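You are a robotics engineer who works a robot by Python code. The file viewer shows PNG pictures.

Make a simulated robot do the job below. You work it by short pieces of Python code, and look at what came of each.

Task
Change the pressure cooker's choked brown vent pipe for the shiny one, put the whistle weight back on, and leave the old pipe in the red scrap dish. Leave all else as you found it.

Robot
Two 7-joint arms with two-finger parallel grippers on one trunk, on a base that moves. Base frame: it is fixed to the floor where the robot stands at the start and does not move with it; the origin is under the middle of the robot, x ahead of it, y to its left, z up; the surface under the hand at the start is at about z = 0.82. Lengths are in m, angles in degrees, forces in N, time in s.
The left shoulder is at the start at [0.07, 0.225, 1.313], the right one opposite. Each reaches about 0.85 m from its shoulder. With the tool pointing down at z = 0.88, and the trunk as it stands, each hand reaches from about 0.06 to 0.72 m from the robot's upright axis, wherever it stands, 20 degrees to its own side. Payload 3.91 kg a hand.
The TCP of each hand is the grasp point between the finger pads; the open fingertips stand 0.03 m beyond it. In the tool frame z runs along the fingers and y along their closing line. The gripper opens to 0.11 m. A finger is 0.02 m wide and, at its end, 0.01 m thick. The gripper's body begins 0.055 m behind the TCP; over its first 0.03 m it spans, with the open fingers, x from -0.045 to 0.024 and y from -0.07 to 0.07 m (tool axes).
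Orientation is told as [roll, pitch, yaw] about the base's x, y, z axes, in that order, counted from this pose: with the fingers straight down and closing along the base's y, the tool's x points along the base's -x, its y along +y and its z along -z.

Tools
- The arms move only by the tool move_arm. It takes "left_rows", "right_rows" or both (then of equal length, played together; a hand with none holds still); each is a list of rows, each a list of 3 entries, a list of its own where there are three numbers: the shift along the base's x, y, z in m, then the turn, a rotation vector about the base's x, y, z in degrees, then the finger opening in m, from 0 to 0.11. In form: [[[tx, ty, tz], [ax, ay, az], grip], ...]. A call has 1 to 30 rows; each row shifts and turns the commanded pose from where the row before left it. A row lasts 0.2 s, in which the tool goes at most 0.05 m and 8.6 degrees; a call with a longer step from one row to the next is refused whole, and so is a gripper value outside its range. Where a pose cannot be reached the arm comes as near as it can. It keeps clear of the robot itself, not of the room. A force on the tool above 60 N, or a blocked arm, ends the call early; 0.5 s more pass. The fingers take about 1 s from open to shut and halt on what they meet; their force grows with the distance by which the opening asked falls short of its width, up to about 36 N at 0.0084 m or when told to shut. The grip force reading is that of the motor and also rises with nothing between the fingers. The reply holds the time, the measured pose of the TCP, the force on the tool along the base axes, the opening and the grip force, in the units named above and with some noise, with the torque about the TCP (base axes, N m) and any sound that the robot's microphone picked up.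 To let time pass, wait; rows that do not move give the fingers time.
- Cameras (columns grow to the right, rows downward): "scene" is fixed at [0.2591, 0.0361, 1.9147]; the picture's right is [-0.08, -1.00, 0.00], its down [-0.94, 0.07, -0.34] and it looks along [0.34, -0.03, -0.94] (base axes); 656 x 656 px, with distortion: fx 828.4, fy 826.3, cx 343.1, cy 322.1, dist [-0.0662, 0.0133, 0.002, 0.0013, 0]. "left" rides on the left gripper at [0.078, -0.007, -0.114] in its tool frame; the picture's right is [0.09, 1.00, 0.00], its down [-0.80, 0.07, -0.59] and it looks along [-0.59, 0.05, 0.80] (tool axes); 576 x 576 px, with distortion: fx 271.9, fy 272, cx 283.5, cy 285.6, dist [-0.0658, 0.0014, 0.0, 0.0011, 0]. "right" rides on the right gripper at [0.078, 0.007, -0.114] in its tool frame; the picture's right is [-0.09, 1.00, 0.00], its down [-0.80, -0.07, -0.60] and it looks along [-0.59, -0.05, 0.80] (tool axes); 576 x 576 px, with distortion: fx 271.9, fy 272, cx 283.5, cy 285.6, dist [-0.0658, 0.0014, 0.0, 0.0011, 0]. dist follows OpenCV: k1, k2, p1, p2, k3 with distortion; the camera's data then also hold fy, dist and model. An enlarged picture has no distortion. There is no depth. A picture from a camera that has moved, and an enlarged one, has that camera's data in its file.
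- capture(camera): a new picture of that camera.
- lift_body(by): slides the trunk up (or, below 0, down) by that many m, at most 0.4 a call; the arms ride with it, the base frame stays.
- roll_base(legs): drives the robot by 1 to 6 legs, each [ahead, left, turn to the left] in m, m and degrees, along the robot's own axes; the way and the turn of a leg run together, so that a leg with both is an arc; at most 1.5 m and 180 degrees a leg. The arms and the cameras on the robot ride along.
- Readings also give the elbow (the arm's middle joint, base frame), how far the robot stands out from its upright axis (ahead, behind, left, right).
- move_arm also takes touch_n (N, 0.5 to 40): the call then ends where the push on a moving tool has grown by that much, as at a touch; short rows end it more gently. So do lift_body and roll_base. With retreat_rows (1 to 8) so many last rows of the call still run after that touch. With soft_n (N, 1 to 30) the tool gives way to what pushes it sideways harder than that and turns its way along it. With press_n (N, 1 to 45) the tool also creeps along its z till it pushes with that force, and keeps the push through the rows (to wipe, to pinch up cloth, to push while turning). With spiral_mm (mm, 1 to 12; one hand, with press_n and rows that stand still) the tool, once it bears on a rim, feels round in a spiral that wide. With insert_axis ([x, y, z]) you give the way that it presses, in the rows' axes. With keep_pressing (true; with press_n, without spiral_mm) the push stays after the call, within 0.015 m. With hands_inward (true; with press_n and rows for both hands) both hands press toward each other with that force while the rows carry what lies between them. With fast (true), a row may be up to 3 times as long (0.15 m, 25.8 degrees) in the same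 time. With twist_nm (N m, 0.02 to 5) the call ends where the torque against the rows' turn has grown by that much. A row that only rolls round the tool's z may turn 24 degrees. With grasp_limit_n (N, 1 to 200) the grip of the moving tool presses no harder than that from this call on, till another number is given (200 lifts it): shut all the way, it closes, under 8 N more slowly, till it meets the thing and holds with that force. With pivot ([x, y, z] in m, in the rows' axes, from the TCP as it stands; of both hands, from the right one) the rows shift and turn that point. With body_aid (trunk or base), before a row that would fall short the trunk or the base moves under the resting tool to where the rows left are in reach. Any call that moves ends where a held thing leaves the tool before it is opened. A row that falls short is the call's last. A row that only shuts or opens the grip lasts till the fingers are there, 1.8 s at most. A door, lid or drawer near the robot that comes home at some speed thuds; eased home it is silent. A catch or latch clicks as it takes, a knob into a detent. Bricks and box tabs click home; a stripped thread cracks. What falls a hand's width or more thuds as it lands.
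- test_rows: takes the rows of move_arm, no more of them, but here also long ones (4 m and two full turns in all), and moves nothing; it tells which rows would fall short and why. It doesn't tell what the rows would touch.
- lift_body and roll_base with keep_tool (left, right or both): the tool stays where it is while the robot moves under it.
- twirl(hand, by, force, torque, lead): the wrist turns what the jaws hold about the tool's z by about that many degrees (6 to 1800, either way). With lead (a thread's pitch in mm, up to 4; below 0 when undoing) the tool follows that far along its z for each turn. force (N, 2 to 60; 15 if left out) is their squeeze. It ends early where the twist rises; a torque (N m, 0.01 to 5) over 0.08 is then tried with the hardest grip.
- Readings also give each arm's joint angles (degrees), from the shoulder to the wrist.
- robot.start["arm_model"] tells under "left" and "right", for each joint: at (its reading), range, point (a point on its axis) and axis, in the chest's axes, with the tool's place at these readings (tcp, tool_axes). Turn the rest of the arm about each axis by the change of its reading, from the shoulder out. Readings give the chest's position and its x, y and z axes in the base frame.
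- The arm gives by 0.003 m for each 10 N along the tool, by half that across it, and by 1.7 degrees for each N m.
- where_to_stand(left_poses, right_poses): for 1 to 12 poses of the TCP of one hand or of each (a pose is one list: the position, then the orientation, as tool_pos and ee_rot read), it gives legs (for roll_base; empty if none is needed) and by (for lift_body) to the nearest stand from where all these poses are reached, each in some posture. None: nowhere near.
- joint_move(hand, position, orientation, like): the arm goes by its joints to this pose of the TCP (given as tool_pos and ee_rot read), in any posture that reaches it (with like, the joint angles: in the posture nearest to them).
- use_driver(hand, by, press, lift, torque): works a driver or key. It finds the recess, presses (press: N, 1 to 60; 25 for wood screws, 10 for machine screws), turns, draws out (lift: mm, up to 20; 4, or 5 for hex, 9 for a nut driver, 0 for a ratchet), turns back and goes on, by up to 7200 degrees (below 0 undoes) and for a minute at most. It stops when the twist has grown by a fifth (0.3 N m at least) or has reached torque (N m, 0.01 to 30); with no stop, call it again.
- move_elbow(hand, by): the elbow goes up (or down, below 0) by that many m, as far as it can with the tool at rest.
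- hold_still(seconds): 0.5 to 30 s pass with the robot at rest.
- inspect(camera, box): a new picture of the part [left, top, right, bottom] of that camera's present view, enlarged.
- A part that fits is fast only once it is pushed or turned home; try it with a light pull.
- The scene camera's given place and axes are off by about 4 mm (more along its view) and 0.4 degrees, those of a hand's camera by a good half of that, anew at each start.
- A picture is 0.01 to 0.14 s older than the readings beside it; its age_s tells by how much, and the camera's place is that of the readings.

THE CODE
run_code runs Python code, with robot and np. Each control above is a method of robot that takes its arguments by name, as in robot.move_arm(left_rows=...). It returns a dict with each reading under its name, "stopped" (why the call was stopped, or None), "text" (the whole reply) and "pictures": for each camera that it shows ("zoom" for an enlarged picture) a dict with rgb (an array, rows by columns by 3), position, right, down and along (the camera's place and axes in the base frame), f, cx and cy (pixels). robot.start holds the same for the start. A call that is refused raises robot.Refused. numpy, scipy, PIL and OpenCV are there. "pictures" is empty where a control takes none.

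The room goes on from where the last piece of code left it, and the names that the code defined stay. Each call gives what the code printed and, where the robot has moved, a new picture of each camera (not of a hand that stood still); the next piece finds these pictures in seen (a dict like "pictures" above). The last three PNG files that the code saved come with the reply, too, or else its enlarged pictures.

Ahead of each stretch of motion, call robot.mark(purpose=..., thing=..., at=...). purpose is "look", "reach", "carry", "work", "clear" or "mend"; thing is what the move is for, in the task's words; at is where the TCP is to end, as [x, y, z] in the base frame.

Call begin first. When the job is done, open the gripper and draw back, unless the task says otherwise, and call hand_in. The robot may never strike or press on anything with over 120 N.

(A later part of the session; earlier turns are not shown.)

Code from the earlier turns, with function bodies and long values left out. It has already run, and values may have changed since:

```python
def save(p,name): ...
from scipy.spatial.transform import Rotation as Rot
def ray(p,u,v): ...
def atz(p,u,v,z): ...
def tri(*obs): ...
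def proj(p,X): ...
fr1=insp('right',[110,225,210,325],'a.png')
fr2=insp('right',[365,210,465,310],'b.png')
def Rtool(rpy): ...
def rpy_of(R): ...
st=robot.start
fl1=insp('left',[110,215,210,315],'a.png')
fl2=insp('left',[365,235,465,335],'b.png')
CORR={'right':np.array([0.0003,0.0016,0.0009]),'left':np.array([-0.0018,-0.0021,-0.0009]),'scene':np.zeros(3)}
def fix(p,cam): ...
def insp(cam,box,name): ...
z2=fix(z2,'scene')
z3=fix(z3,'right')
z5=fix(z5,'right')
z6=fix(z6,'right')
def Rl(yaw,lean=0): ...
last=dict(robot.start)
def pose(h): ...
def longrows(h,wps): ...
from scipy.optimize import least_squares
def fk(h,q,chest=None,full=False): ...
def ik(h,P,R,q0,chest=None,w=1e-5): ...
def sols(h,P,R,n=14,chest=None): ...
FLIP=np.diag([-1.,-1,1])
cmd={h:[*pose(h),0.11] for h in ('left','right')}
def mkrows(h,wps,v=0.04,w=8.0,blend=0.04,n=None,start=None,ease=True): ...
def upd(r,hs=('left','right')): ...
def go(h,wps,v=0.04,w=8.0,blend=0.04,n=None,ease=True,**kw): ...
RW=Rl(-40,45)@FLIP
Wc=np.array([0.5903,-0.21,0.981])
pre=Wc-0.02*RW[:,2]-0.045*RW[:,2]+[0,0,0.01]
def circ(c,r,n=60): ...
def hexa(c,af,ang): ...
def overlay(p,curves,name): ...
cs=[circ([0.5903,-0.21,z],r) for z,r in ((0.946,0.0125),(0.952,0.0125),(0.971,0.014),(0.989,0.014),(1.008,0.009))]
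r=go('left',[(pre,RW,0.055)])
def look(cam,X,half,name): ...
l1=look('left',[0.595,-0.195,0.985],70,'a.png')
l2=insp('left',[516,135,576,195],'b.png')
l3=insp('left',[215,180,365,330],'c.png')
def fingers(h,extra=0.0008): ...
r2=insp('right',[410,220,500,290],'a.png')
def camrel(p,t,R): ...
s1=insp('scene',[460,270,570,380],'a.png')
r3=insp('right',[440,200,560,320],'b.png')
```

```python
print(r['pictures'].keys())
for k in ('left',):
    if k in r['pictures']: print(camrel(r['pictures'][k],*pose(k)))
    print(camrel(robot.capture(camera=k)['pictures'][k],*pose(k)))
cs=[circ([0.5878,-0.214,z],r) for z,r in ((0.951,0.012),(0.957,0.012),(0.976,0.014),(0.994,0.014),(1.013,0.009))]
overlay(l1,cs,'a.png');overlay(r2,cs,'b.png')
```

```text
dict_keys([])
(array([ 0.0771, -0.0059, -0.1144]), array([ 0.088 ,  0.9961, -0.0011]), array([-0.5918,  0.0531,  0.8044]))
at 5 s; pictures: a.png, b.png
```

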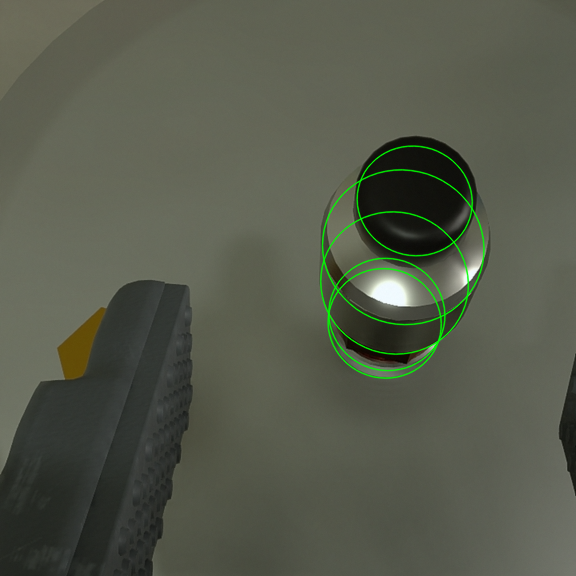

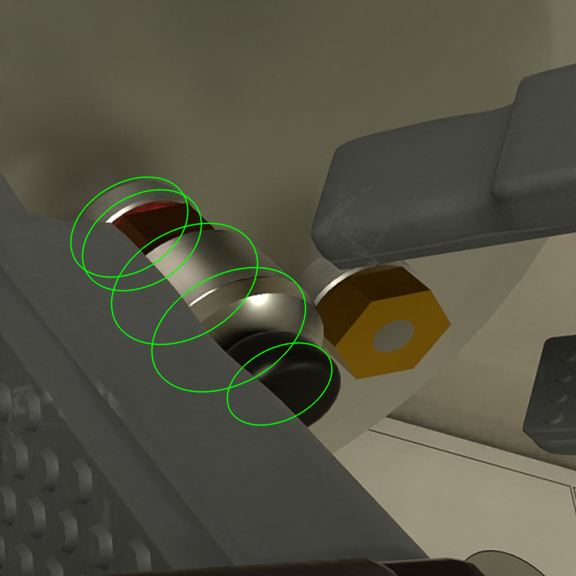

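```python
upd(robot.hold_still(seconds=0.5))
print(camrel(robot.capture(camera='left')['pictures']['left'],*pose('left')))
l4=insp('left',[262,190,326,254],'a.png')
r4=insp('right',[418,232,470,284],'b.png')
s2=insp('scene',[498,292,552,346],'c.png')
```

```text
t 5.7 stopped: None
left tool_pos=[0.5546, -0.1795, 1.0377] ee_rot=[-0.4, 45.0, 139.6] ft_force=[-0.1, -0.3, 0.3] wrist_torque=[-0.05, 0.01, 0.04] opening=0.055 grasp_force=0.0 joint angles=[97.9, -0.3, -114.5, 84.1, -33.7, -21.7, -48.9]
right tool_pos=[0.4878, -0.3953, 1.1427] ee_rot=[0.1, 0.1, 0.0] ft_force=[-0.3, -0.2, -0.1] wrist_torque=[0.04, -0.01, 0.0] opening=0.1102 grasp_force=0.0 joint angles=[-34.1, 130.8, 25.8, 95.3, -70.8, 31.1, 121.8]
left_mean force : [0.03, 0.16, 0.09]
right_mean force : [0.29, -0.49, -0.74]
(array([ 0.077 , -0.0059, -0.1143]), array([ 0.0889,  0.996 , -0.    ]), array([-0.592 ,  0.0528,  0.8042]))
at 6 s; pictures: scene, a.png, b.png, c.png
```

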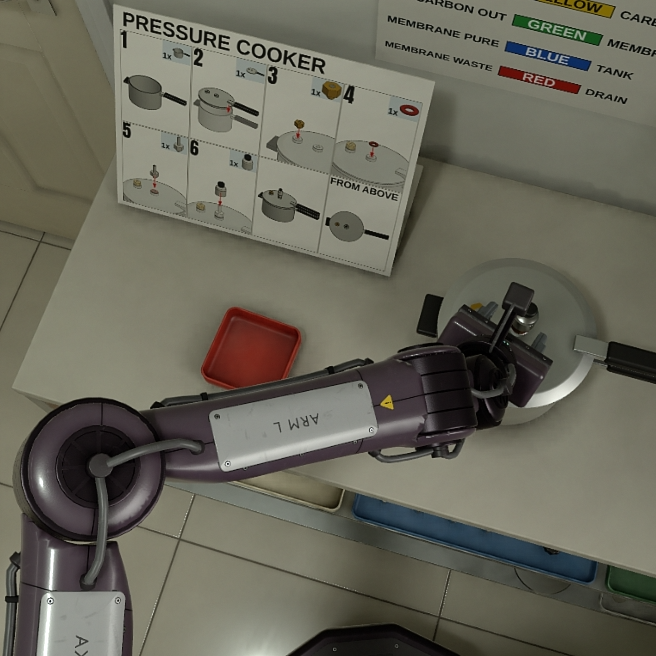

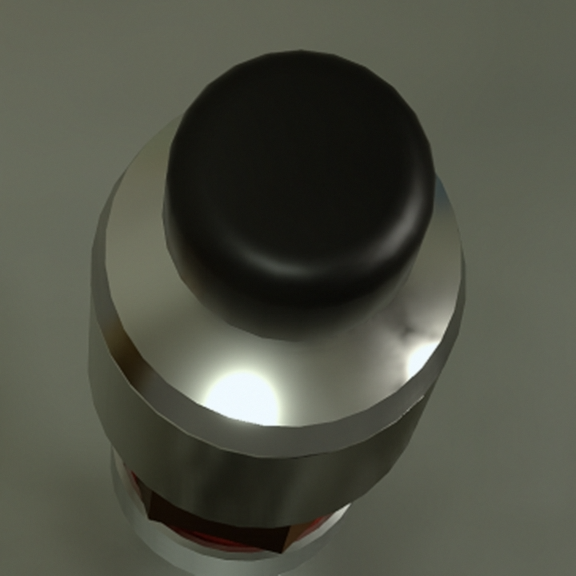

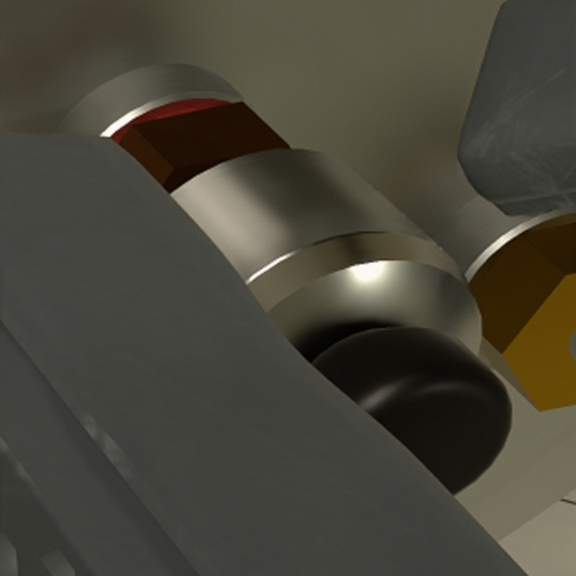

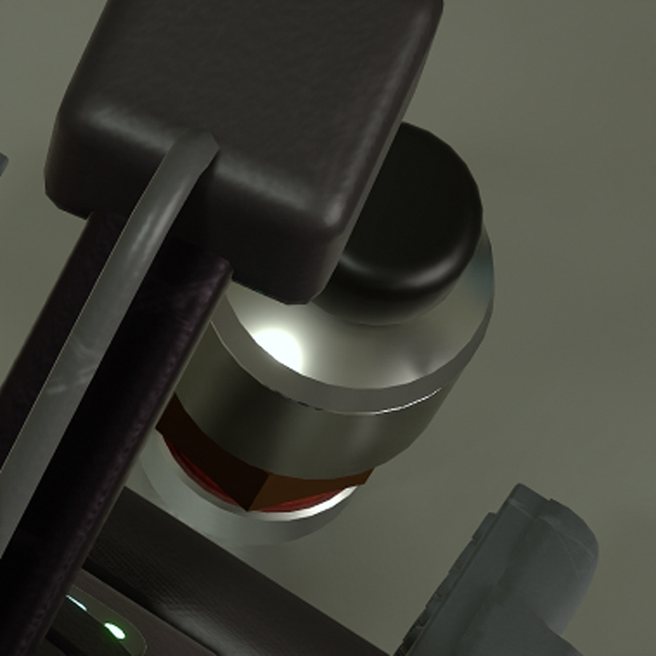

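```python
CAM={}
for h,p in (('left',fl1),('right',fr1)):
    q=fix(p,h);t=np.array(st[h+'_tool_pos']);R=Rtool(st[h+'_ee_rot'])
    CAM[h]=(R.T@(q['position']-t),R.T@np.stack([q['right'],q['down'],q['along']],1))
def fix(p,cam):
    q=dict(p);q['raw']=np.array(p.get('raw',p['position']));q['cam']=cam
    if cam=='scene': q['position']=q['raw']+CORR['scene'];return q
    t,_=pose(cam);R=np.stack([p['right'],p['down'],p['along']],1)@CAM[cam][1].T
    q['position']=t+R@CAM[cam][0];q['t']=t;q['R']=R
    return q
l4=fix(l4,'left');r4=fix(r4,'right');l1=fix(l1,'left');l2=fix(l2,'left');l3=fix(l3,'left');r2=fix(r2,'right')
obs=[(l4,0,0,[(100,335),(130,393),(180,434),(230,452),(285,458),(340,448),(400,414),(424,394),(92,262),(466,270)]),
(l4,1,1,[(106,245),(115,310),(150,372),(200,408),(280,427),(350,414),(410,378),(450,320),(463,255),(448,200),(125,170),(165,123)]),
(l4,2,0,[(89,370),(100,425),(135,480),(190,515),(250,527),(300,522),(350,502),(392,468)]),
(r4,2,0,[(172,192),(210,168),(250,153),(290,148),(325,153)]),
(r4,0,0,[(248,281),(290,254),(340,236),(385,231),(425,238)]),
(r4,1,1,[(268,312),(300,286),(340,268),(385,261),(425,265),(460,282),(480,315)]),
(r4,3,2,[(102,136),(125,115),(160,98),(200,90),(235,95)]),
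(r4,4,2,[(66,125),(90,95),(130,72),(175,63),(215,70)]),
(l4,3,2,[(113,460),(128,505),(170,546),(230,563),(290,552),(330,527),(350,505)])]
def f(x):
    return [np.linalg.norm(atz(p,u,v,x[2+iz])[:2]-x[:2])-x[7+ir] for p,iz,ir,pts in obs for u,v in pts]
s=least_squares(f,[0.589,-0.214,0.992,0.995,0.976,0.957,0.951,0.014,0.013,0.012]);print(s.x,np.std(s.fun))
print('tip',tri((l2,296,272),(z6,232,322)));print('sock',tri((l2,548,144),(z3,147,303)))
x=s.x;cs=[circ([x[0],x[1],x[2+iz]],x[7+ir]) for iz,ir in ((0,0),(1,1),(2,0),(3,2),(4,2))]
overlay(l3,cs+fingers('left'),'a.png');overlay(r4,cs,'b.png');overlay(z2,cs,'c.png')
```

```text
[ 0.5895 -0.2136  0.996   1.0006  0.9768  0.9578  0.9508  0.0145  0.0136
  0.0123] 0.00022991581751869285
tip (array([ 0.4874, -0.6089,  0.8729]), [0.0014, 0.0014])
sock (array([ 0.4691, -0.7341,  0.8359]), [0.002, 0.002])
at 6 s; pictures: a.png, b.png, c.png
```

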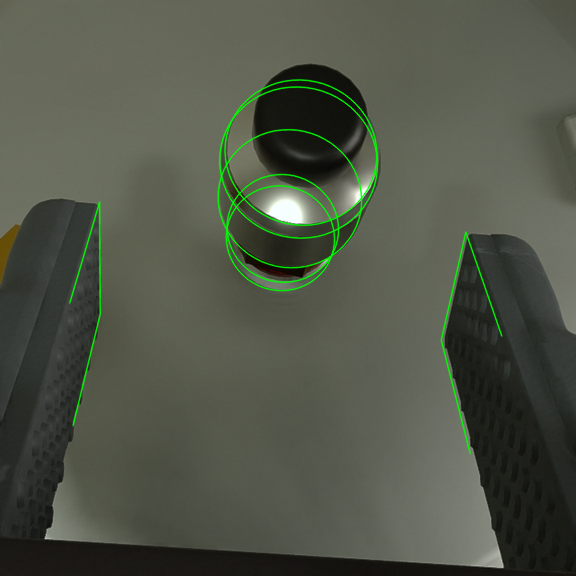

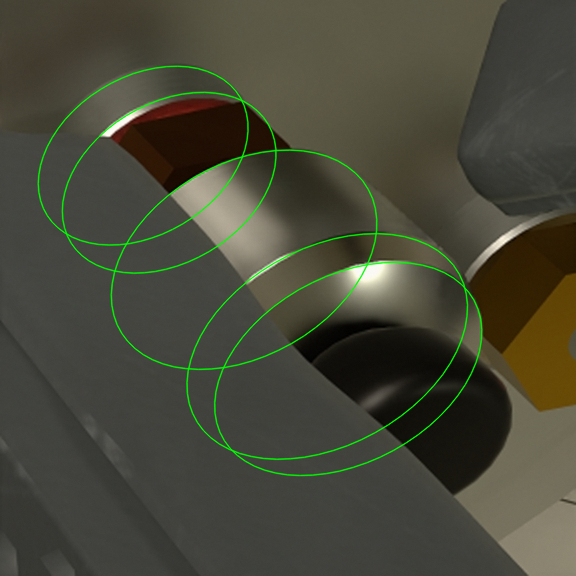

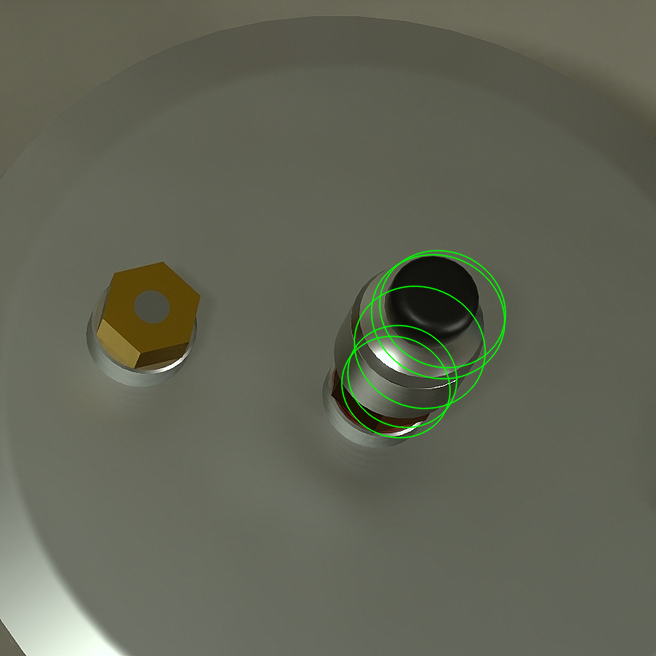

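```python
def sync(h): cmd[h][0],cmd[h][1]=pose(h)
def grip(h,g,n=1,**kw):
    r=robot.move_arm(**{h+'_rows':[[[0,0,0],[0,0,0],g]]*n},**kw);cmd[h][2]=g;return upd(r,(h,))
sync('left')
Wc=np.array([0.5895,-0.2137,0.988]);WG=Wc-0.02*RW[:,2]
robot.mark(purpose='reach',thing='whistle weight',at=[float(x) for x in WG])
r=go('left',[(WG,RW,0.042)],v=0.015)
if not r['stopped'] and np.linalg.norm(pose('left')[0]-WG)<0.002:
    grip('left',0.0,grasp_limit_n=30)
WGread=pose('left')
l5=look('left',Wc,60,'a.png');overlay(l5,cs+fingers('left'),'a.png')
r5=insp('right',[400,200,520,320],'b.png')
```

```text
t 7.1 stopped: None
left tool_pos=[0.5769, -0.2043, 1.0021] ee_rot=[0.1, 45.0, 140.5] ft_force=[0.3, 0.1, -1.0] wrist_torque=[0.02, 0.03, -0.03] opening=0.0423 grasp_force=0.1 joint angles=[92.3, -6.7, -116.7, 71.8, -30.0, -19.0, -52.3]
left joints allow a turn about the tool's z of : [70.0, -220.0]
t 8.3 stopped: None
left tool_pos=[0.5768, -0.2049, 1.0031] ee_rot=[0.3, 44.7, 140.4] ft_force=[0.1, 0.2, -0.6] wrist_torque=[-0.06, 0.01, 0.0] opening=0.0275 grasp_force=28.5 joint angles=[92.3, -6.9, -116.6, 71.4, -30.3, -18.7, -52.3]
left_mean force : [0.15, 0.1, 0.43]
right_mean force : [-0.03, -0.06, -0.05]
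left joints allow a turn about the tool's z of : [70.0, -220.0]
at 8 s; pictures: scene, left, a.png, b.png
```

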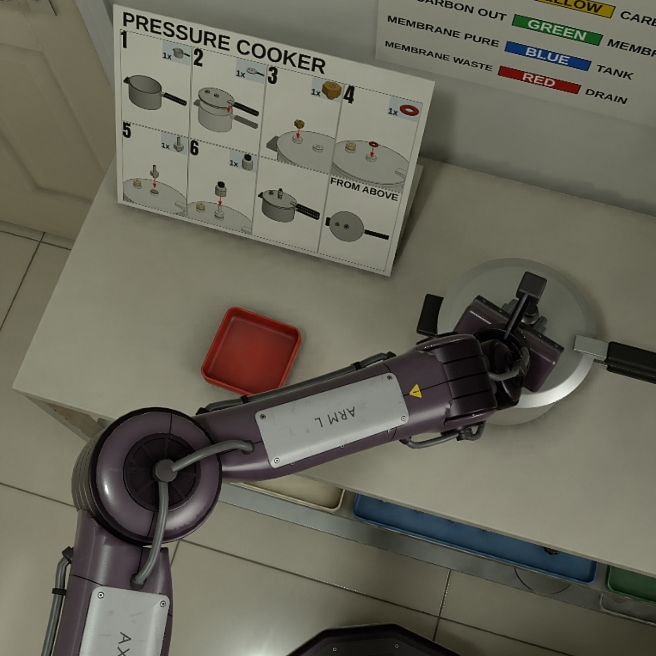

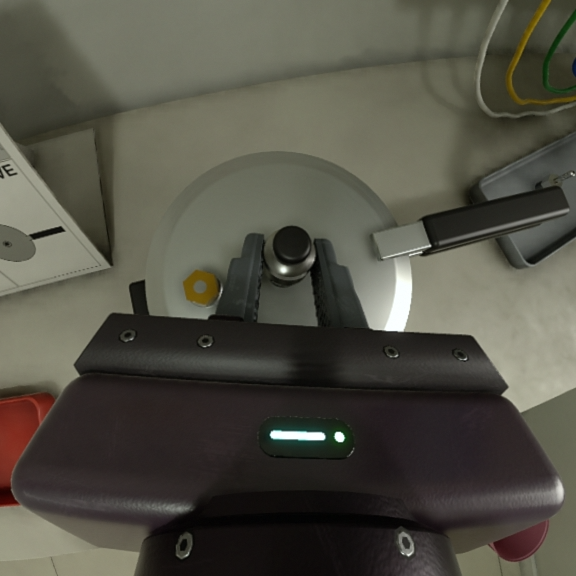

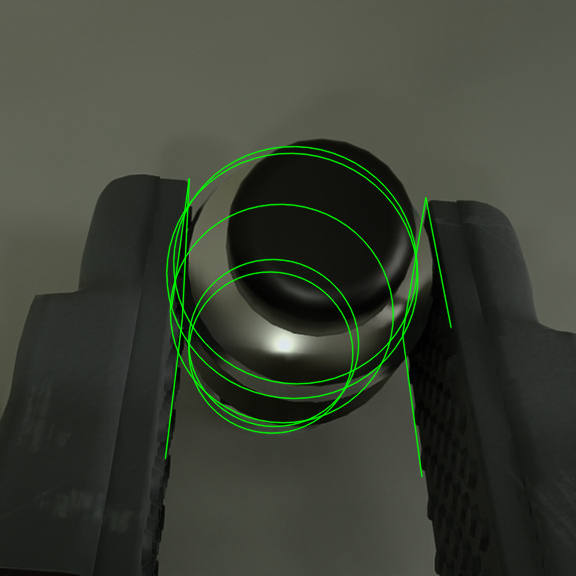

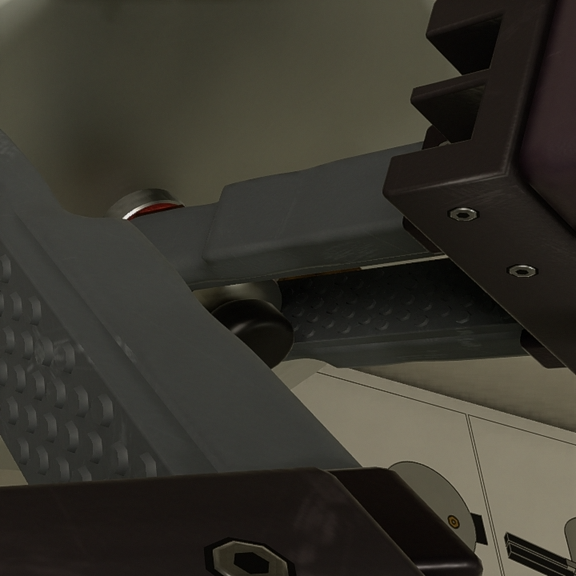

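```python
print(camrel(l5,*pose('left')))
def rawfix(p):
    q=dict(p);c=CORR[p['cam']];q['position']=q['raw']+c[0]*p['right']+c[1]*p['down']+c[2]*p['along'];return q
print(l4['position']-rawfix(l4)['position'],l5['position']-rawfix(l5)['position'])
l6=insp('left',[170,215,330,335],'a.png')
overlay(rawfix(l6),cs,'a.png')
r6=insp('right',[418,232,470,284],'b.png');overlay(r6,cs,'b.png')
l7=insp('left',[172,258,232,318],'c.png')
```

```text
(array([ 0.0772, -0.0072, -0.114 ]), array([0.0872, 0.9962, 0.0023]), array([-0.5919,  0.0499,  0.8045]))
[0.0011 0.0011 0.0011] [-0.0002  0.0001  0.0012]
at 8 s; pictures: a.png, b.png, c.png
```

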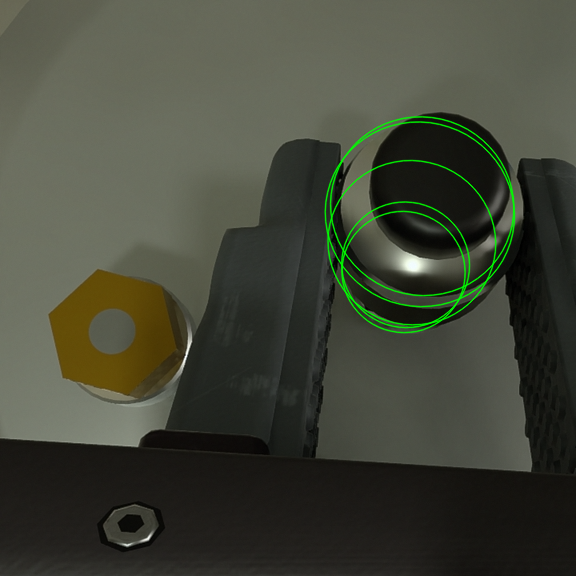

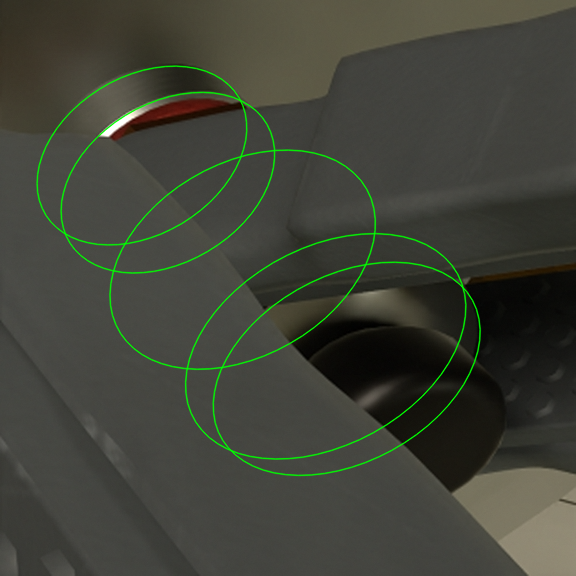

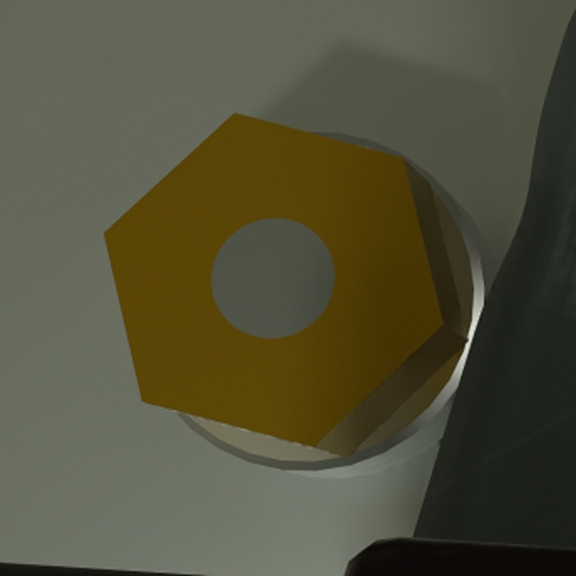

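```python
NOM={'left':np.array([0.0777,-0.0069,-0.1142]),'right':np.array([0.0777,0.0069,-0.1142])}
def fix(p,cam):
    q=dict(p);q['raw']=np.array(p.get('raw',p['position']));q['cam']=cam
    if cam=='scene': q['position']=q['raw']+CORR['scene'];return q
    R=np.stack([p['right'],p['down'],p['along']],1)@CAM[cam][1].T
    R=Rot.from_matrix(R).as_matrix();t=q['raw']-R@NOM[cam]
    q['position']=t+R@CAM[cam][0];q['t']=t;q['R']=R
    return q
def true(h):
    q=fix(robot.capture(camera=h)['pictures'][h],h);return q['t'],q['R']
for n in ('l1','l2','l3','l4','l5','l6','l7','r2','r4','r6','z3','z5','z6'): globals()[n]=fix(globals()[n],globals()[n]['cam'])
WGtrue=true('left');print(WGtrue[0],rpy_of(WGtrue[1]),CAM)
print('valve',tri((l7,273,278),(z5,392,335)))
robot.mark(purpose='work',thing='whistle weight',at=[float(x) for x in WG+[0,0,0.036]])
r=go('left',[(WG+[0,0,0.036],None,0.0)],v=0.008)
print(true('left')[0])
r7=insp('right',[400,210,520,330],'b.png')
```

```text
[ 0.577  -0.2043  1.0026] [  0.1392  44.6588 140.3609] {'left': (array([ 0.0799, -0.0094, -0.1145]), array([[ 0.0877, -0.8017, -0.5913],
       [ 0.9962,  0.0705,  0.0521],
       [-0.    , -0.5936,  0.8048]])), 'right': (array([ 0.0755,  0.0067, -0.1152]), array([[-0.0885, -0.8018, -0.5911],
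       [ 0.996 , -0.0714, -0.0524],
       [-0.0002, -0.5935,  0.8049]]))}
valve (array([ 0.6087, -0.1622,  0.9692]), [0.0007, 0.0007])
t 10.1 stopped: None
left tool_pos=[0.5784, -0.2037, 1.0383] ee_rot=[0.3, 44.7, 140.5] ft_force=[-0.1, -0.1, -0.9] wrist_torque=[0.02, 0.0, 0.0] opening=0.0275 grasp_force=28.5 joint angles=[96.0, -5.3, -113.4, 74.3, -34.3, -17.8, -50.8]
left joints allow a turn about the tool's z of : [80.0, -230.0]
[ 0.5761 -0.204   1.0378]
at 10 s; pictures: scene, left, b.png
```

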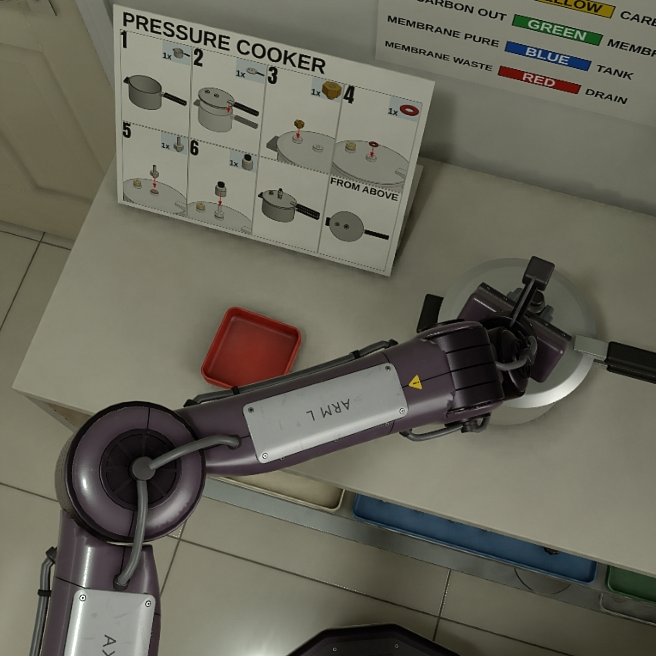

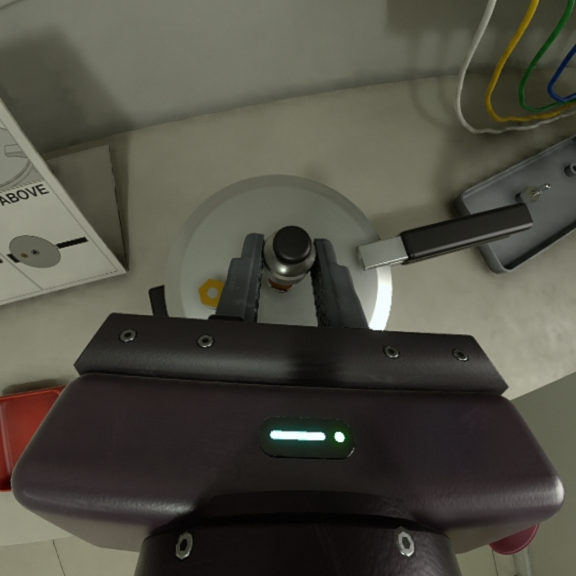

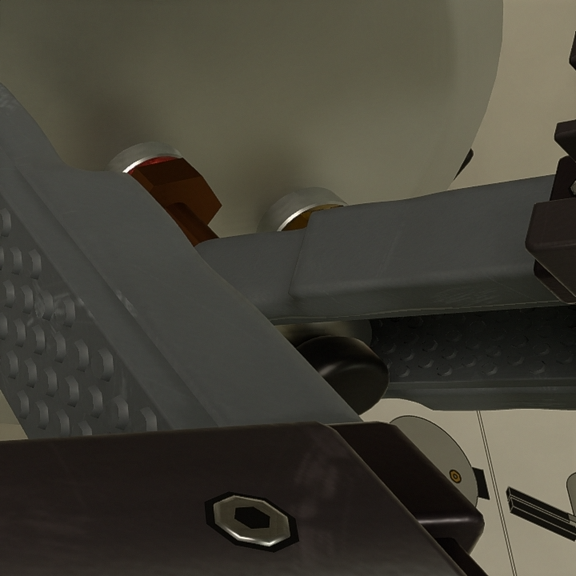

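```python
l8=insp('left',[516,155,576,215],'c.png')
C=np.array([0.5885,-0.2147,0.958])
RWait=Rl(-40,65)@FLIP
u=np.array([np.cos(np.radians(140)),np.sin(np.radians(140)),0])
PWait=C+0.185*u;PWait[2]=0.985
mid=C+0.075*u;mid[2]=1.042
wps=[(mid,Rl(-40,51)@FLIP,0.0),(PWait,RWait,0.0)]
rows,_=mkrows('left',wps,v=0.03)
t=robot.test_rows(left_rows=rows)['text'];print(t)
if t.startswith('every'):
    robot.mark(purpose='carry',thing='whistle weight',at=[float(x) for x in PWait])
    go('left',wps,v=0.03)
    l9=look('left',C+[0,0,0.015],36,'a.png')
    s3=look('scene',C+[0,0,0.015],32,'b.png')
    r8=insp('right',[418,232,470,284],'c.png')
```

```text
every row is in reach
t 12.2 stopped: None
left tool_pos=[0.4459, -0.0948, 0.9847] ee_rot=[0.6, 64.7, 140.6] ft_force=[-0.9, -0.8, -0.8] wrist_torque=[0.01, -0.02, 0.01] opening=0.0275 grasp_force=28.4 joint angles=[93.7, 9.4, -142.8, 112.0, 26.9, -54.4, -78.0]
left joints allow a turn about the tool's z of : [100.0, -360.0]
at 12 s; pictures: scene, left, a.png, b.png, c.png
```

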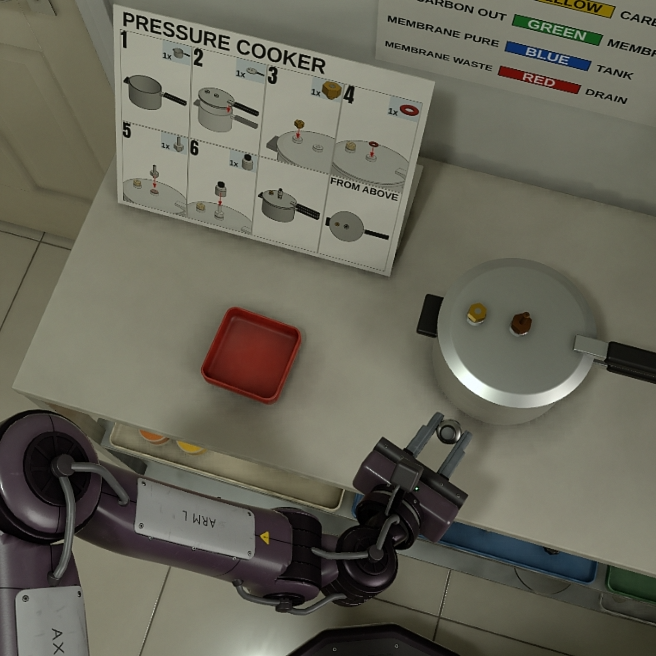

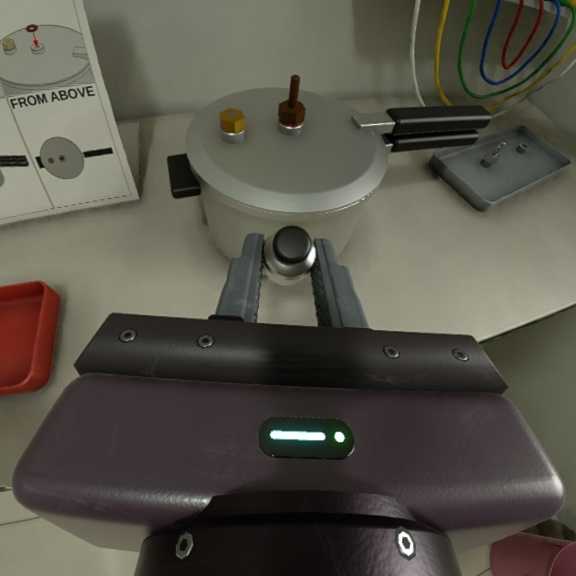

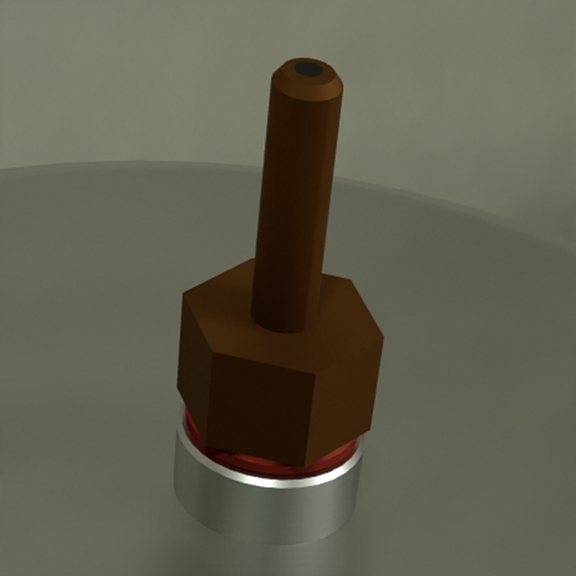

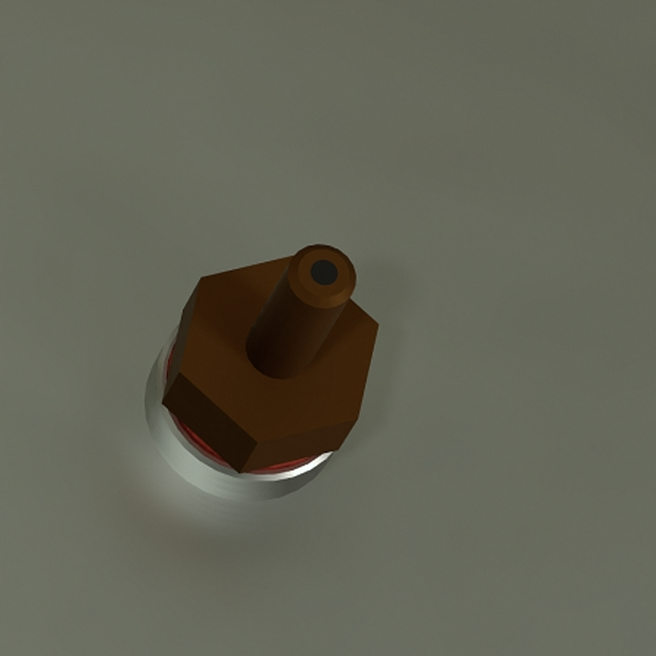

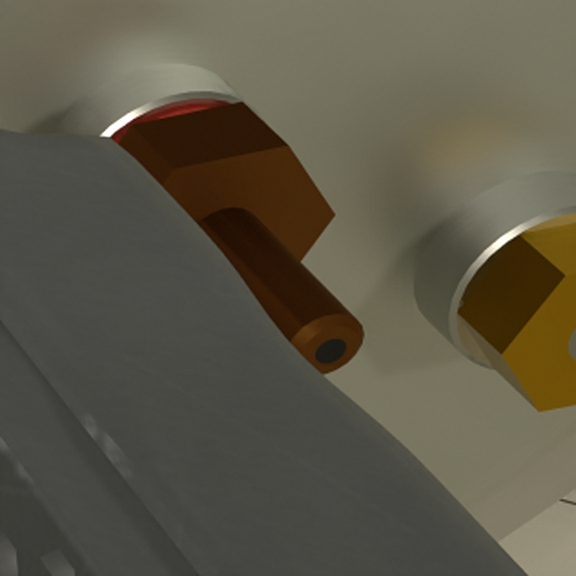

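```python
l10=insp('left',[474,126,534,186],'a.png')
l11=insp('left',[204,95,264,155],'b.png')
save(l8,'c.png')
```

```text
at 12 s; pictures: a.png, b.png, c.png
```

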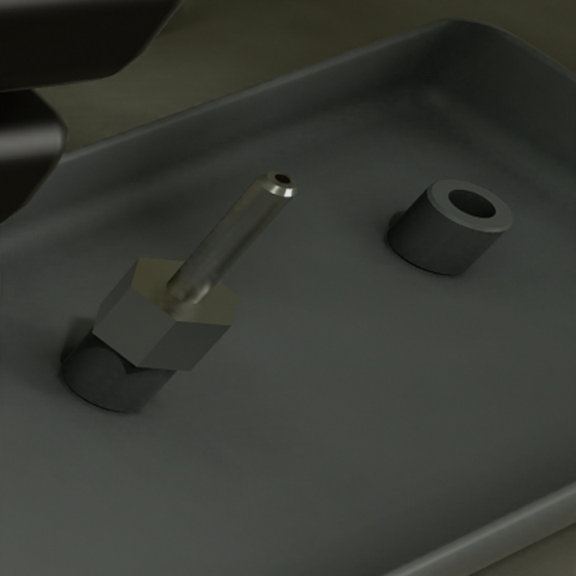

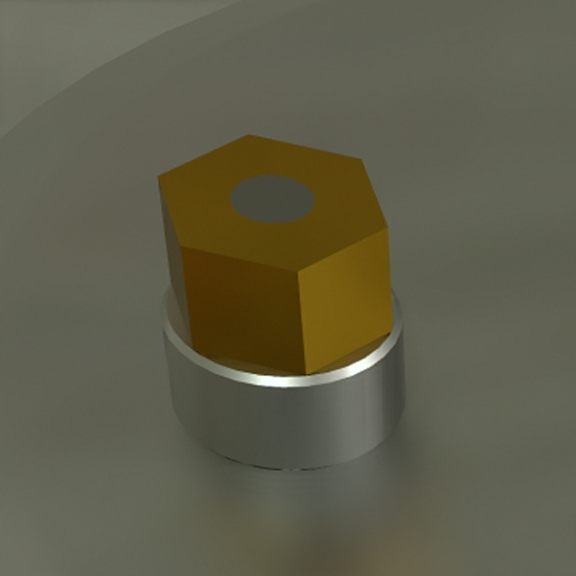

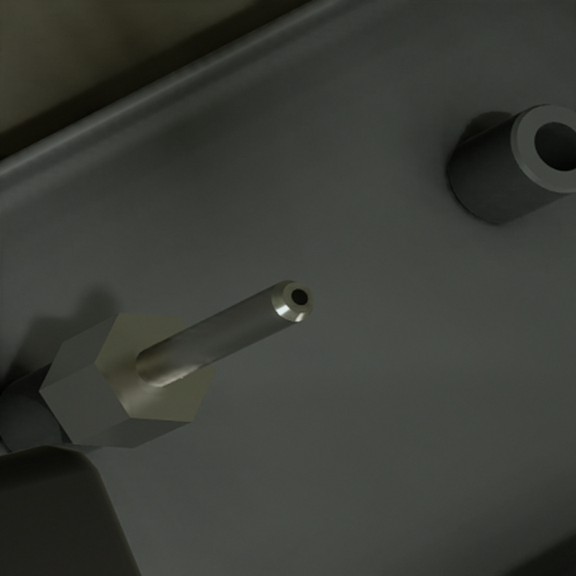

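```python
fr1=fix(fr1,'right');fr2=fix(fr2,'right');fl1=fix(fl1,'left');fl2=fix(fl2,'left')
def app(p,c):
    q=dict(p);A=Rot.from_matrix(p.get('A0',np.stack([p['right'],p['down'],p['along']],1))).as_matrix();q['A0']=A
    q['position']=p['raw']+A@c[:3];B=A@Rot.from_rotvec(c[3:]).as_matrix()
    q['right'],q['down'],q['along']=B.T;return q
def mpts(o,af,h,tip):
    top=hexa(o[:3],af,o[3])[:6]
    return {'top':top,'bot':top-[0,0,h],'tip':np.array([o[:3]+[0,0,tip]])}
OBS=[(l9,'old','top',[(183,293),(212,351),(315,374),(384,337),(351,280),(252,259)]),(l9,'old','bot',[(177,387),(205,444),(305,466),(371,430)]),(l9,'old','tip',[(309,68)]),
(r8,'old','top',[(176,167),(287,144),(335,214)]),(r8,'old','bot',[(133,125),(243,101)]),(r8,'old','tip',[(331,350)]),
(s3,'old','top',[(201,278),(180,372),(258,442),(358,418),(379,324)]),(s3,'old','bot',[(162,404),(240,473),(339,449)]),(s3,'old','tip',[(324,272)]),
(l11,'valve','top',[(158,177),(249,134),(361,159),(388,227),(298,271),(181,245)]),(l11,'valve','bot',[(194,349),(306,374),(392,332)]),(l11,'valve','tip',[(272,199)]),
(l7,'valve','top',[(236,113),(403,157),(443,324),(314,447),(142,402),(104,233)]),(l7,'valve','tip',[(273,278)]),
(z5,'valve','top',[(370,300),(450,322),(414,368),(358,378),(335,343)]),(z5,'valve','tip',[(392,335)]),
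(z2,'valve','top',[(164,262),(200,296),(188,342),(138,353),(101,319),(114,273)]),(z2,'valve','tip',[(151,306)]),
(z6,'new','top',[(287,191),(372,238),(392,326),(331,365),(226,231)]),(z6,'new','bot',[(402,221),(422,308)]),(z6,'new','tip',[(232,322)]),
(l8,'new','top',[(120,313),(95,363),(131,417),(191,422),(215,373)]),(l8,'new','bot',[(39,391),(73,444),(133,448)]),(l8,'new','tip',[(300,297)]),
(l2,'new','top',[(121,302),(99,349),(134,401),(192,405)]),(l2,'new','tip',[(296,272)]),
(l10,'new','top',[(138,258),(130,288),(175,321),(230,326)]),(l10,'new','bot',[(93,332),(137,365),(190,370)]),(l10,'new','tip',[(283,179)]),
(l10,'sock','tip',[(472,204)]),(l2,'sock','tip',[(548,144)]),(z3,'sock','tip',[(147,303)])]
FOBS=[(fr1,-0.0551,[(0.01,445,74),(-0.01,495,232)]),(fr2,0.0551,[(0.01,89,76),(-0.01,66,243)]),
(fl1,-0.055,[(0.01,474,90),(-0.01,495,254)]),(fl2,0.055,[(0.01,103,62),(-0.01,51,215)]),
(l3,-0.0275,[(0.01,98,203)]),(l3,0.0275,[(0.01,469,235),(-0.01,444,341)])]
def unpack(x):
    return {'left':x[0:6],'right':x[6:12],'scene':x[12:18]},{'old':mpts(x[18:22],*x[30:33]),'new':mpts(x[22:26],*x[30:33]),'valve':mpts(x[26:30],x[33],x[34],0),'sock':{'tip':x[None,35:38]}}
def res(x):
    cams,M=unpack(x);out=[]
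    for p,o,k,pts in OBS:
        uv=proj(app(p,cams[p['cam']]),M[o][k])
        for q in pts:
            d=uv-q;out+=list(d[np.argmin((d**2).sum(1))]/1.5)
    for p,y,pts in FOBS:
        for xx,uu,vv in pts:
            X=p['t']+p['R']@np.array([xx,y+np.sign(y)*x[38],0.03])
            out+=list((proj(app(p,cams[p['cam']]),X)[0]-(uu,vv))/2.0)
    out+=list(x[:12]/np.tile([.0025]*3+[.004]*3,2))+list(x[12:18]/np.array([.004,.004,.008]+[.007]*3))
    return np.array(out)
x0=np.r_[CORR['left'],0,0,0,CORR['right'],0,0,0,0.003,-0.001,0,0,0,0, 0.5885,-0.2147,0.972,9, 0.487,-0.609,0.846,20, 0.6087,-0.1622,0.969,9, 0.022,0.012,0.028,0.02,0.011, 0.469,-0.734,0.836,0.0008]
sc_=np.ones(len(x0))*1e-3;sc_[[21,25,29]]=1
s=least_squares(res,x0,x_scale=sc_,loss='soft_l1');X=s.x
sd=np.sqrt(np.diag(np.linalg.inv(s.jac.T@s.jac)))
def show():
    for n,a,b in (('L',0,6),('R',6,12),('S',12,18),('old',18,22),('new',22,26),('valve',26,30),('dims',30,35),('sock',35,39)): print(n,X[a:b],sd[a:b])
    print(np.std(s.fun),np.abs(s.fun).max())
show()
```

```text
L [-0.0027 -0.001   0.0001  0.0072  0.0012  0.0002] [0.0002 0.0003 0.0008 0.0012 0.0012 0.0008]
R [-0.      0.0018  0.0015 -0.0021  0.0017 -0.0056] [0.0002 0.0003 0.0008 0.0011 0.001  0.0006]
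S [0.0025 0.0001 0.0031 0.0025 0.003  0.0021] [0.0036 0.0032 0.0032 0.0031 0.0036 0.0028]
old [ 0.5889 -0.2139  0.9717  9.312 ] [0.0002 0.0002 0.0006 0.2563]
new [ 0.4882 -0.6082  0.8492 21.8651] [0.0003 0.0005 0.0006 0.3707]
valve [ 0.6084 -0.1623  0.9685  9.1792] [0.0001 0.0002 0.0006 0.1782]
dims [0.0216 0.011  0.0253 0.0199 0.0101] [0.0001 0.0001 0.0001 0.0001 0.0001]
sock [ 0.4709 -0.7336  0.8384  0.001 ] [0.0005 0.0022 0.0012 0.0003]
0.7774433526864801 3.546726678083663
at 12 s; pictures: none, as the robot has not moved
```

```python
CAL=unpack(X)[0]
_fix0=fix
def fix(p,cam):
    q=dict(p)
    if 'A0' in q: q['right'],q['down'],q['along']=q['A0'].T
    return app(_fix0(q,cam),CAL[cam])
OLD=X[18:22].copy();NEW=X[22:26].copy();AF,HH,TIP=X[30:33]
Pab=np.array([OLD[0],OLD[1],1.085]);q0=np.array(last['right_joint angles'])
for seed in ([110,17,-146,73,-46,32,110],[110,30,-125,73,-60,25,100],[95,35,-100,70,-75,10,90],[50,7,-21,73,48,-110,-70],[-60,147,40,75,-60,30,90]):
    q,e=ik('right',Pab,Rl(39.3),np.array(seed,float));print(np.round(q),round(e,4))
    if e<0.002:
        for a in np.linspace(0,1,7):
            P,A,pts=fk('right',q0+(q-q0)*a,full=True);print('    ',P,np.round(rpy_of(A)),pts[3])
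```

```text
[ 123.   19. -146.   78.  -53.   39.  108.] 0.0
     [ 0.4847 -0.3937  1.1462] [ 0. -0.  0.] [ 0.2007 -0.4466  1.4705]
     [ 0.428  -0.5022  1.1189] [ 14.  -3. -19.] [ 0.1073 -0.5035  1.4213]
     [ 0.4146 -0.4662  1.0288] [ 32.   2. -24.] [ 0.0858 -0.5253  1.3257]
     [ 0.4532 -0.3292  0.9732] [ 46.   5. -12.] [ 0.1459 -0.5101  1.2519]
     [ 0.4853 -0.1904  0.9735] [48.  1.  8.] [ 0.2456 -0.4629  1.2525]
     [ 0.5152 -0.143   0.9967] [31. -2. 28.] [ 0.3204 -0.3931  1.3336]
     [ 0.5889 -0.2139  1.085 ] [-0. -0. 39.] [ 0.3223 -0.3106  1.4559]
[ 114.   25. -128.   73.  -70.   29.   97.] 0.0
     [ 0.4847 -0.3937  1.1462] [ 0. -0.  0.] [ 0.2007 -0.4466  1.4705]
     [ 0.4291 -0.5091  1.1297] [ 11.  -3. -18.] [ 0.111  -0.5011  1.4261]
     [ 0.4069 -0.4967  1.0461] [ 26.   1. -24.] [ 0.084  -0.5247  1.3372]
     [ 0.4416 -0.3869  0.9815] [ 39.   4. -14.] [ 0.1321 -0.5151  1.2611]
     [ 0.4869 -0.2574  0.9739] [41.  1.  5.] [ 0.2243 -0.4757  1.2468]
     [ 0.5266 -0.1883  1.0035] [27. -2. 25.] [ 0.3063 -0.4134  1.3075]
     [ 0.5889 -0.2139  1.085 ] [-0. -0. 39.] [ 0.3308 -0.3368  1.4174]
[ 104.   29. -110.   69.  -83.   16.   90.] 0.0
     [ 0.4847 -0.3937  1.1462] [ 0. -0.  0.] [ 0.2007 -0.4466  1.4705]
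     [ 0.4332 -0.5147  1.139 ] [  8.  -4. -17.] [ 0.115  -0.4993  1.4289]
     [ 0.4045 -0.5227  1.0627] [ 21.  -1. -24.] [ 0.0844 -0.5239  1.3451]
     [ 0.433  -0.4368  0.9921] [ 32.   3. -16.] [ 0.1224 -0.518   1.2672]
     [ 0.4852 -0.3171  0.9754] [35.  1.  1.] [ 0.2071 -0.4834  1.2396]
     [ 0.5337 -0.2306  1.0068] [24. -2. 22.] [ 0.2935 -0.4257  1.2805]
     [ 0.5889 -0.2139  1.085 ] [-0. -0. 39.] [ 0.3372 -0.3523  1.3747]
[  35.   -1.   -1.   87.    0. -114.  -38.] 0.0371
[-65. 146.  56.  83. -68.  22.  99.] 0.0239
at 12 s; pictures: none, as the robot has not moved
```

```python
Pab=np.array([OLD[0],OLD[1],1.14])
q,e=ik('right',Pab,Rl(39.3),np.array([122,23,-136,76,-64,36,102.]));print(q,e)
GZ=OLD[2]-HH+0.0025+0.03
robot.mark(purpose='reach',thing='choked brown vent pipe',at=[float(OLD[0]),float(OLD[1]),float(GZ)])
try:
    r=upd(robot.joint_move(hand='right',position=[float(x) for x in Pab],orientation=[0,0,39.3],like=[float(x) for x in q]))
    cmd['right']=[Pab.copy(),Rl(39.3),0.11]
    print(true('right')[0],rpy_of(true('right')[1]),last['chest position'])
    r9=look('right',[0.598,-0.19,0.972],55,'a.png')
except robot.Refused as ex: print(ex)
```

```text
[ 124.6127   21.0532 -136.985    74.7242  -66.6465   39.2552   99.0768] 3.9295198787421994e-07
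t 19.3 stopped: None
left tool_pos=[0.4461, -0.0945, 0.9845] ee_rot=[0.7, 64.8, 140.8] ft_force=[0.6, -0.8, -1.1] wrist_torque=[0.05, 0.01, -0.02] opening=0.0275 grasp_force=28.1 joint angles=[93.7, 9.4, -142.6, 112.0, 26.5, -54.5, -77.8]
right tool_pos=[0.588, -0.2141, 1.1397] ee_rot=[0.1, -0.1, 39.1] ft_force=[-0.2, -0.1, 1.2] wrist_torque=[0.0, 0.01, 0.0] opening=0.1102 grasp_force=0.0 joint angles=[123.7, 22.9, -133.3, 75.2, -70.2, 36.8, 97.9]
[ 0.588  -0.2131  1.1414] [ 0.0656 -0.0812 39.1038] [0.0067, -0.0004, 1.3123]
at 19 s; pictures: scene, right, a.png
```

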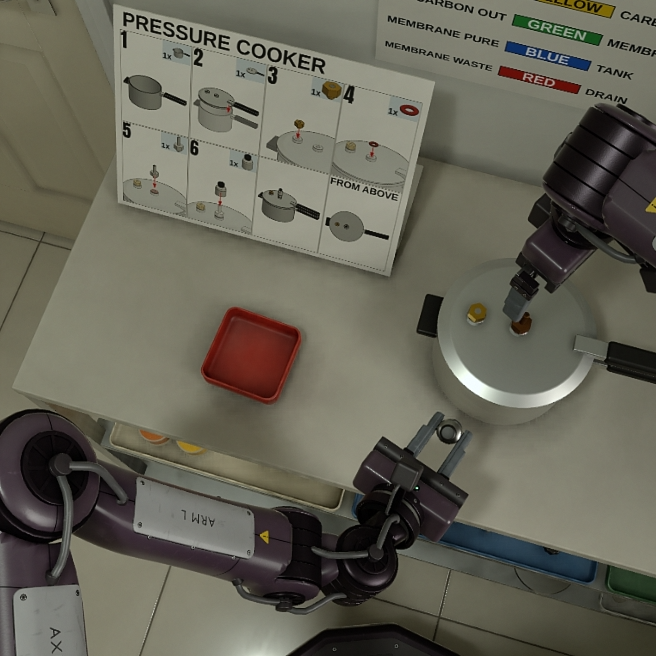

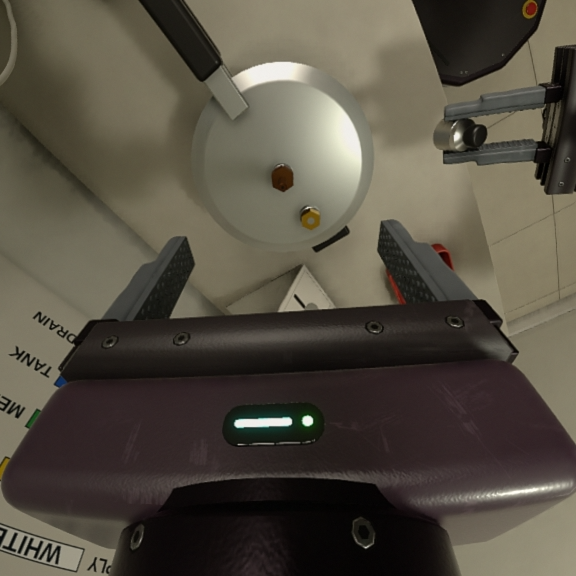

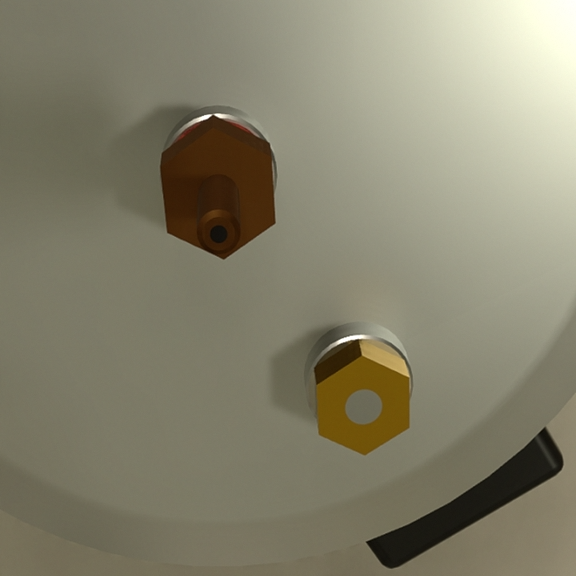

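```python
OBS+=[(r9,'old','top',[(224,260),(275,223),(167,233),(161,169)]),(r9,'old','bot',[(214,115),(162,152),(270,143)]),(r9,'old','tip',[(219,234)]),
(r9,'valve','top',[(361,355),(409,378),(409,428),(366,455),(319,434),(316,384)]),(r9,'valve','tip',[(364,407)])]
print(res(X)[-18-22-30:-18-22]*1.5)
def refit():
    global s,X,sd,CAL,OLD,NEW,AF,HH,TIP
    s=least_squares(res,X,x_scale=sc_,loss='soft_l1');X=s.x;sd=np.sqrt(np.diag(np.linalg.inv(s.jac.T@s.jac)));show()
    CAL=unpack(X)[0];OLD=X[18:22].copy();NEW=X[22:26].copy();AF,HH,TIP=X[30:33]
refit()
GZ=OLD[2]-HH+0.0025+0.03;G=np.array([OLD[0],OLD[1],GZ])
print(robot.test_rows(right_rows=longrows('right',[(G,Rl(39.3))]+[(G,Rl(39.3+30*k)) for k in range(1,10)]))['text'])
```

```text
[-1.6243 -6.9549 -1.467  -6.1352 -0.9808 -6.5716 -2.0798 -7.6683 -2.497
 -6.0084 -1.0251 -4.9536 -2.0735 -5.7904 -2.6898 -5.893  -0.4021 -5.6754
 -1.4184 -6.6499 -1.1485 -6.7044 -2.7916 -6.0779 -1.5468 -5.5919 -0.8794
 -5.2066 -2.0673 -6.7507]
L [-0.0024 -0.0004 -0.0028  0.0086 -0.0016  0.0017] [0.0002 0.0003 0.0004 0.0013 0.0011 0.0008]
R [-0.0002  0.0018 -0.0011 -0.0044  0.0025 -0.004 ] [0.0003 0.0002 0.0004 0.0011 0.001  0.0005]
S [ 0.0014 -0.0002 -0.0024  0.003   0.0026  0.0037] [0.0033 0.0032 0.0029 0.0031 0.0033 0.0027]
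old [ 0.5887 -0.2132  0.9737  9.1873] [0.0002 0.0001 0.0004 0.236 ]
new [ 0.4877 -0.6082  0.8503 21.6317] [0.0002 0.0004 0.0005 0.3722]
valve [ 0.6083 -0.1615  0.9706  9.1387] [0.0001 0.0001 0.0004 0.1757]
dims [0.0217 0.011  0.0254 0.0201 0.0101] [0.0001 0.0001 0.0001 0.0001 0.0001]
sock [ 0.4705 -0.7345  0.8389  0.0019] [0.0005 0.0023 0.0012 0.0002]
0.8659484715773531 4.015215554300387
every row is in reach
at 19 s; pictures: scene
```

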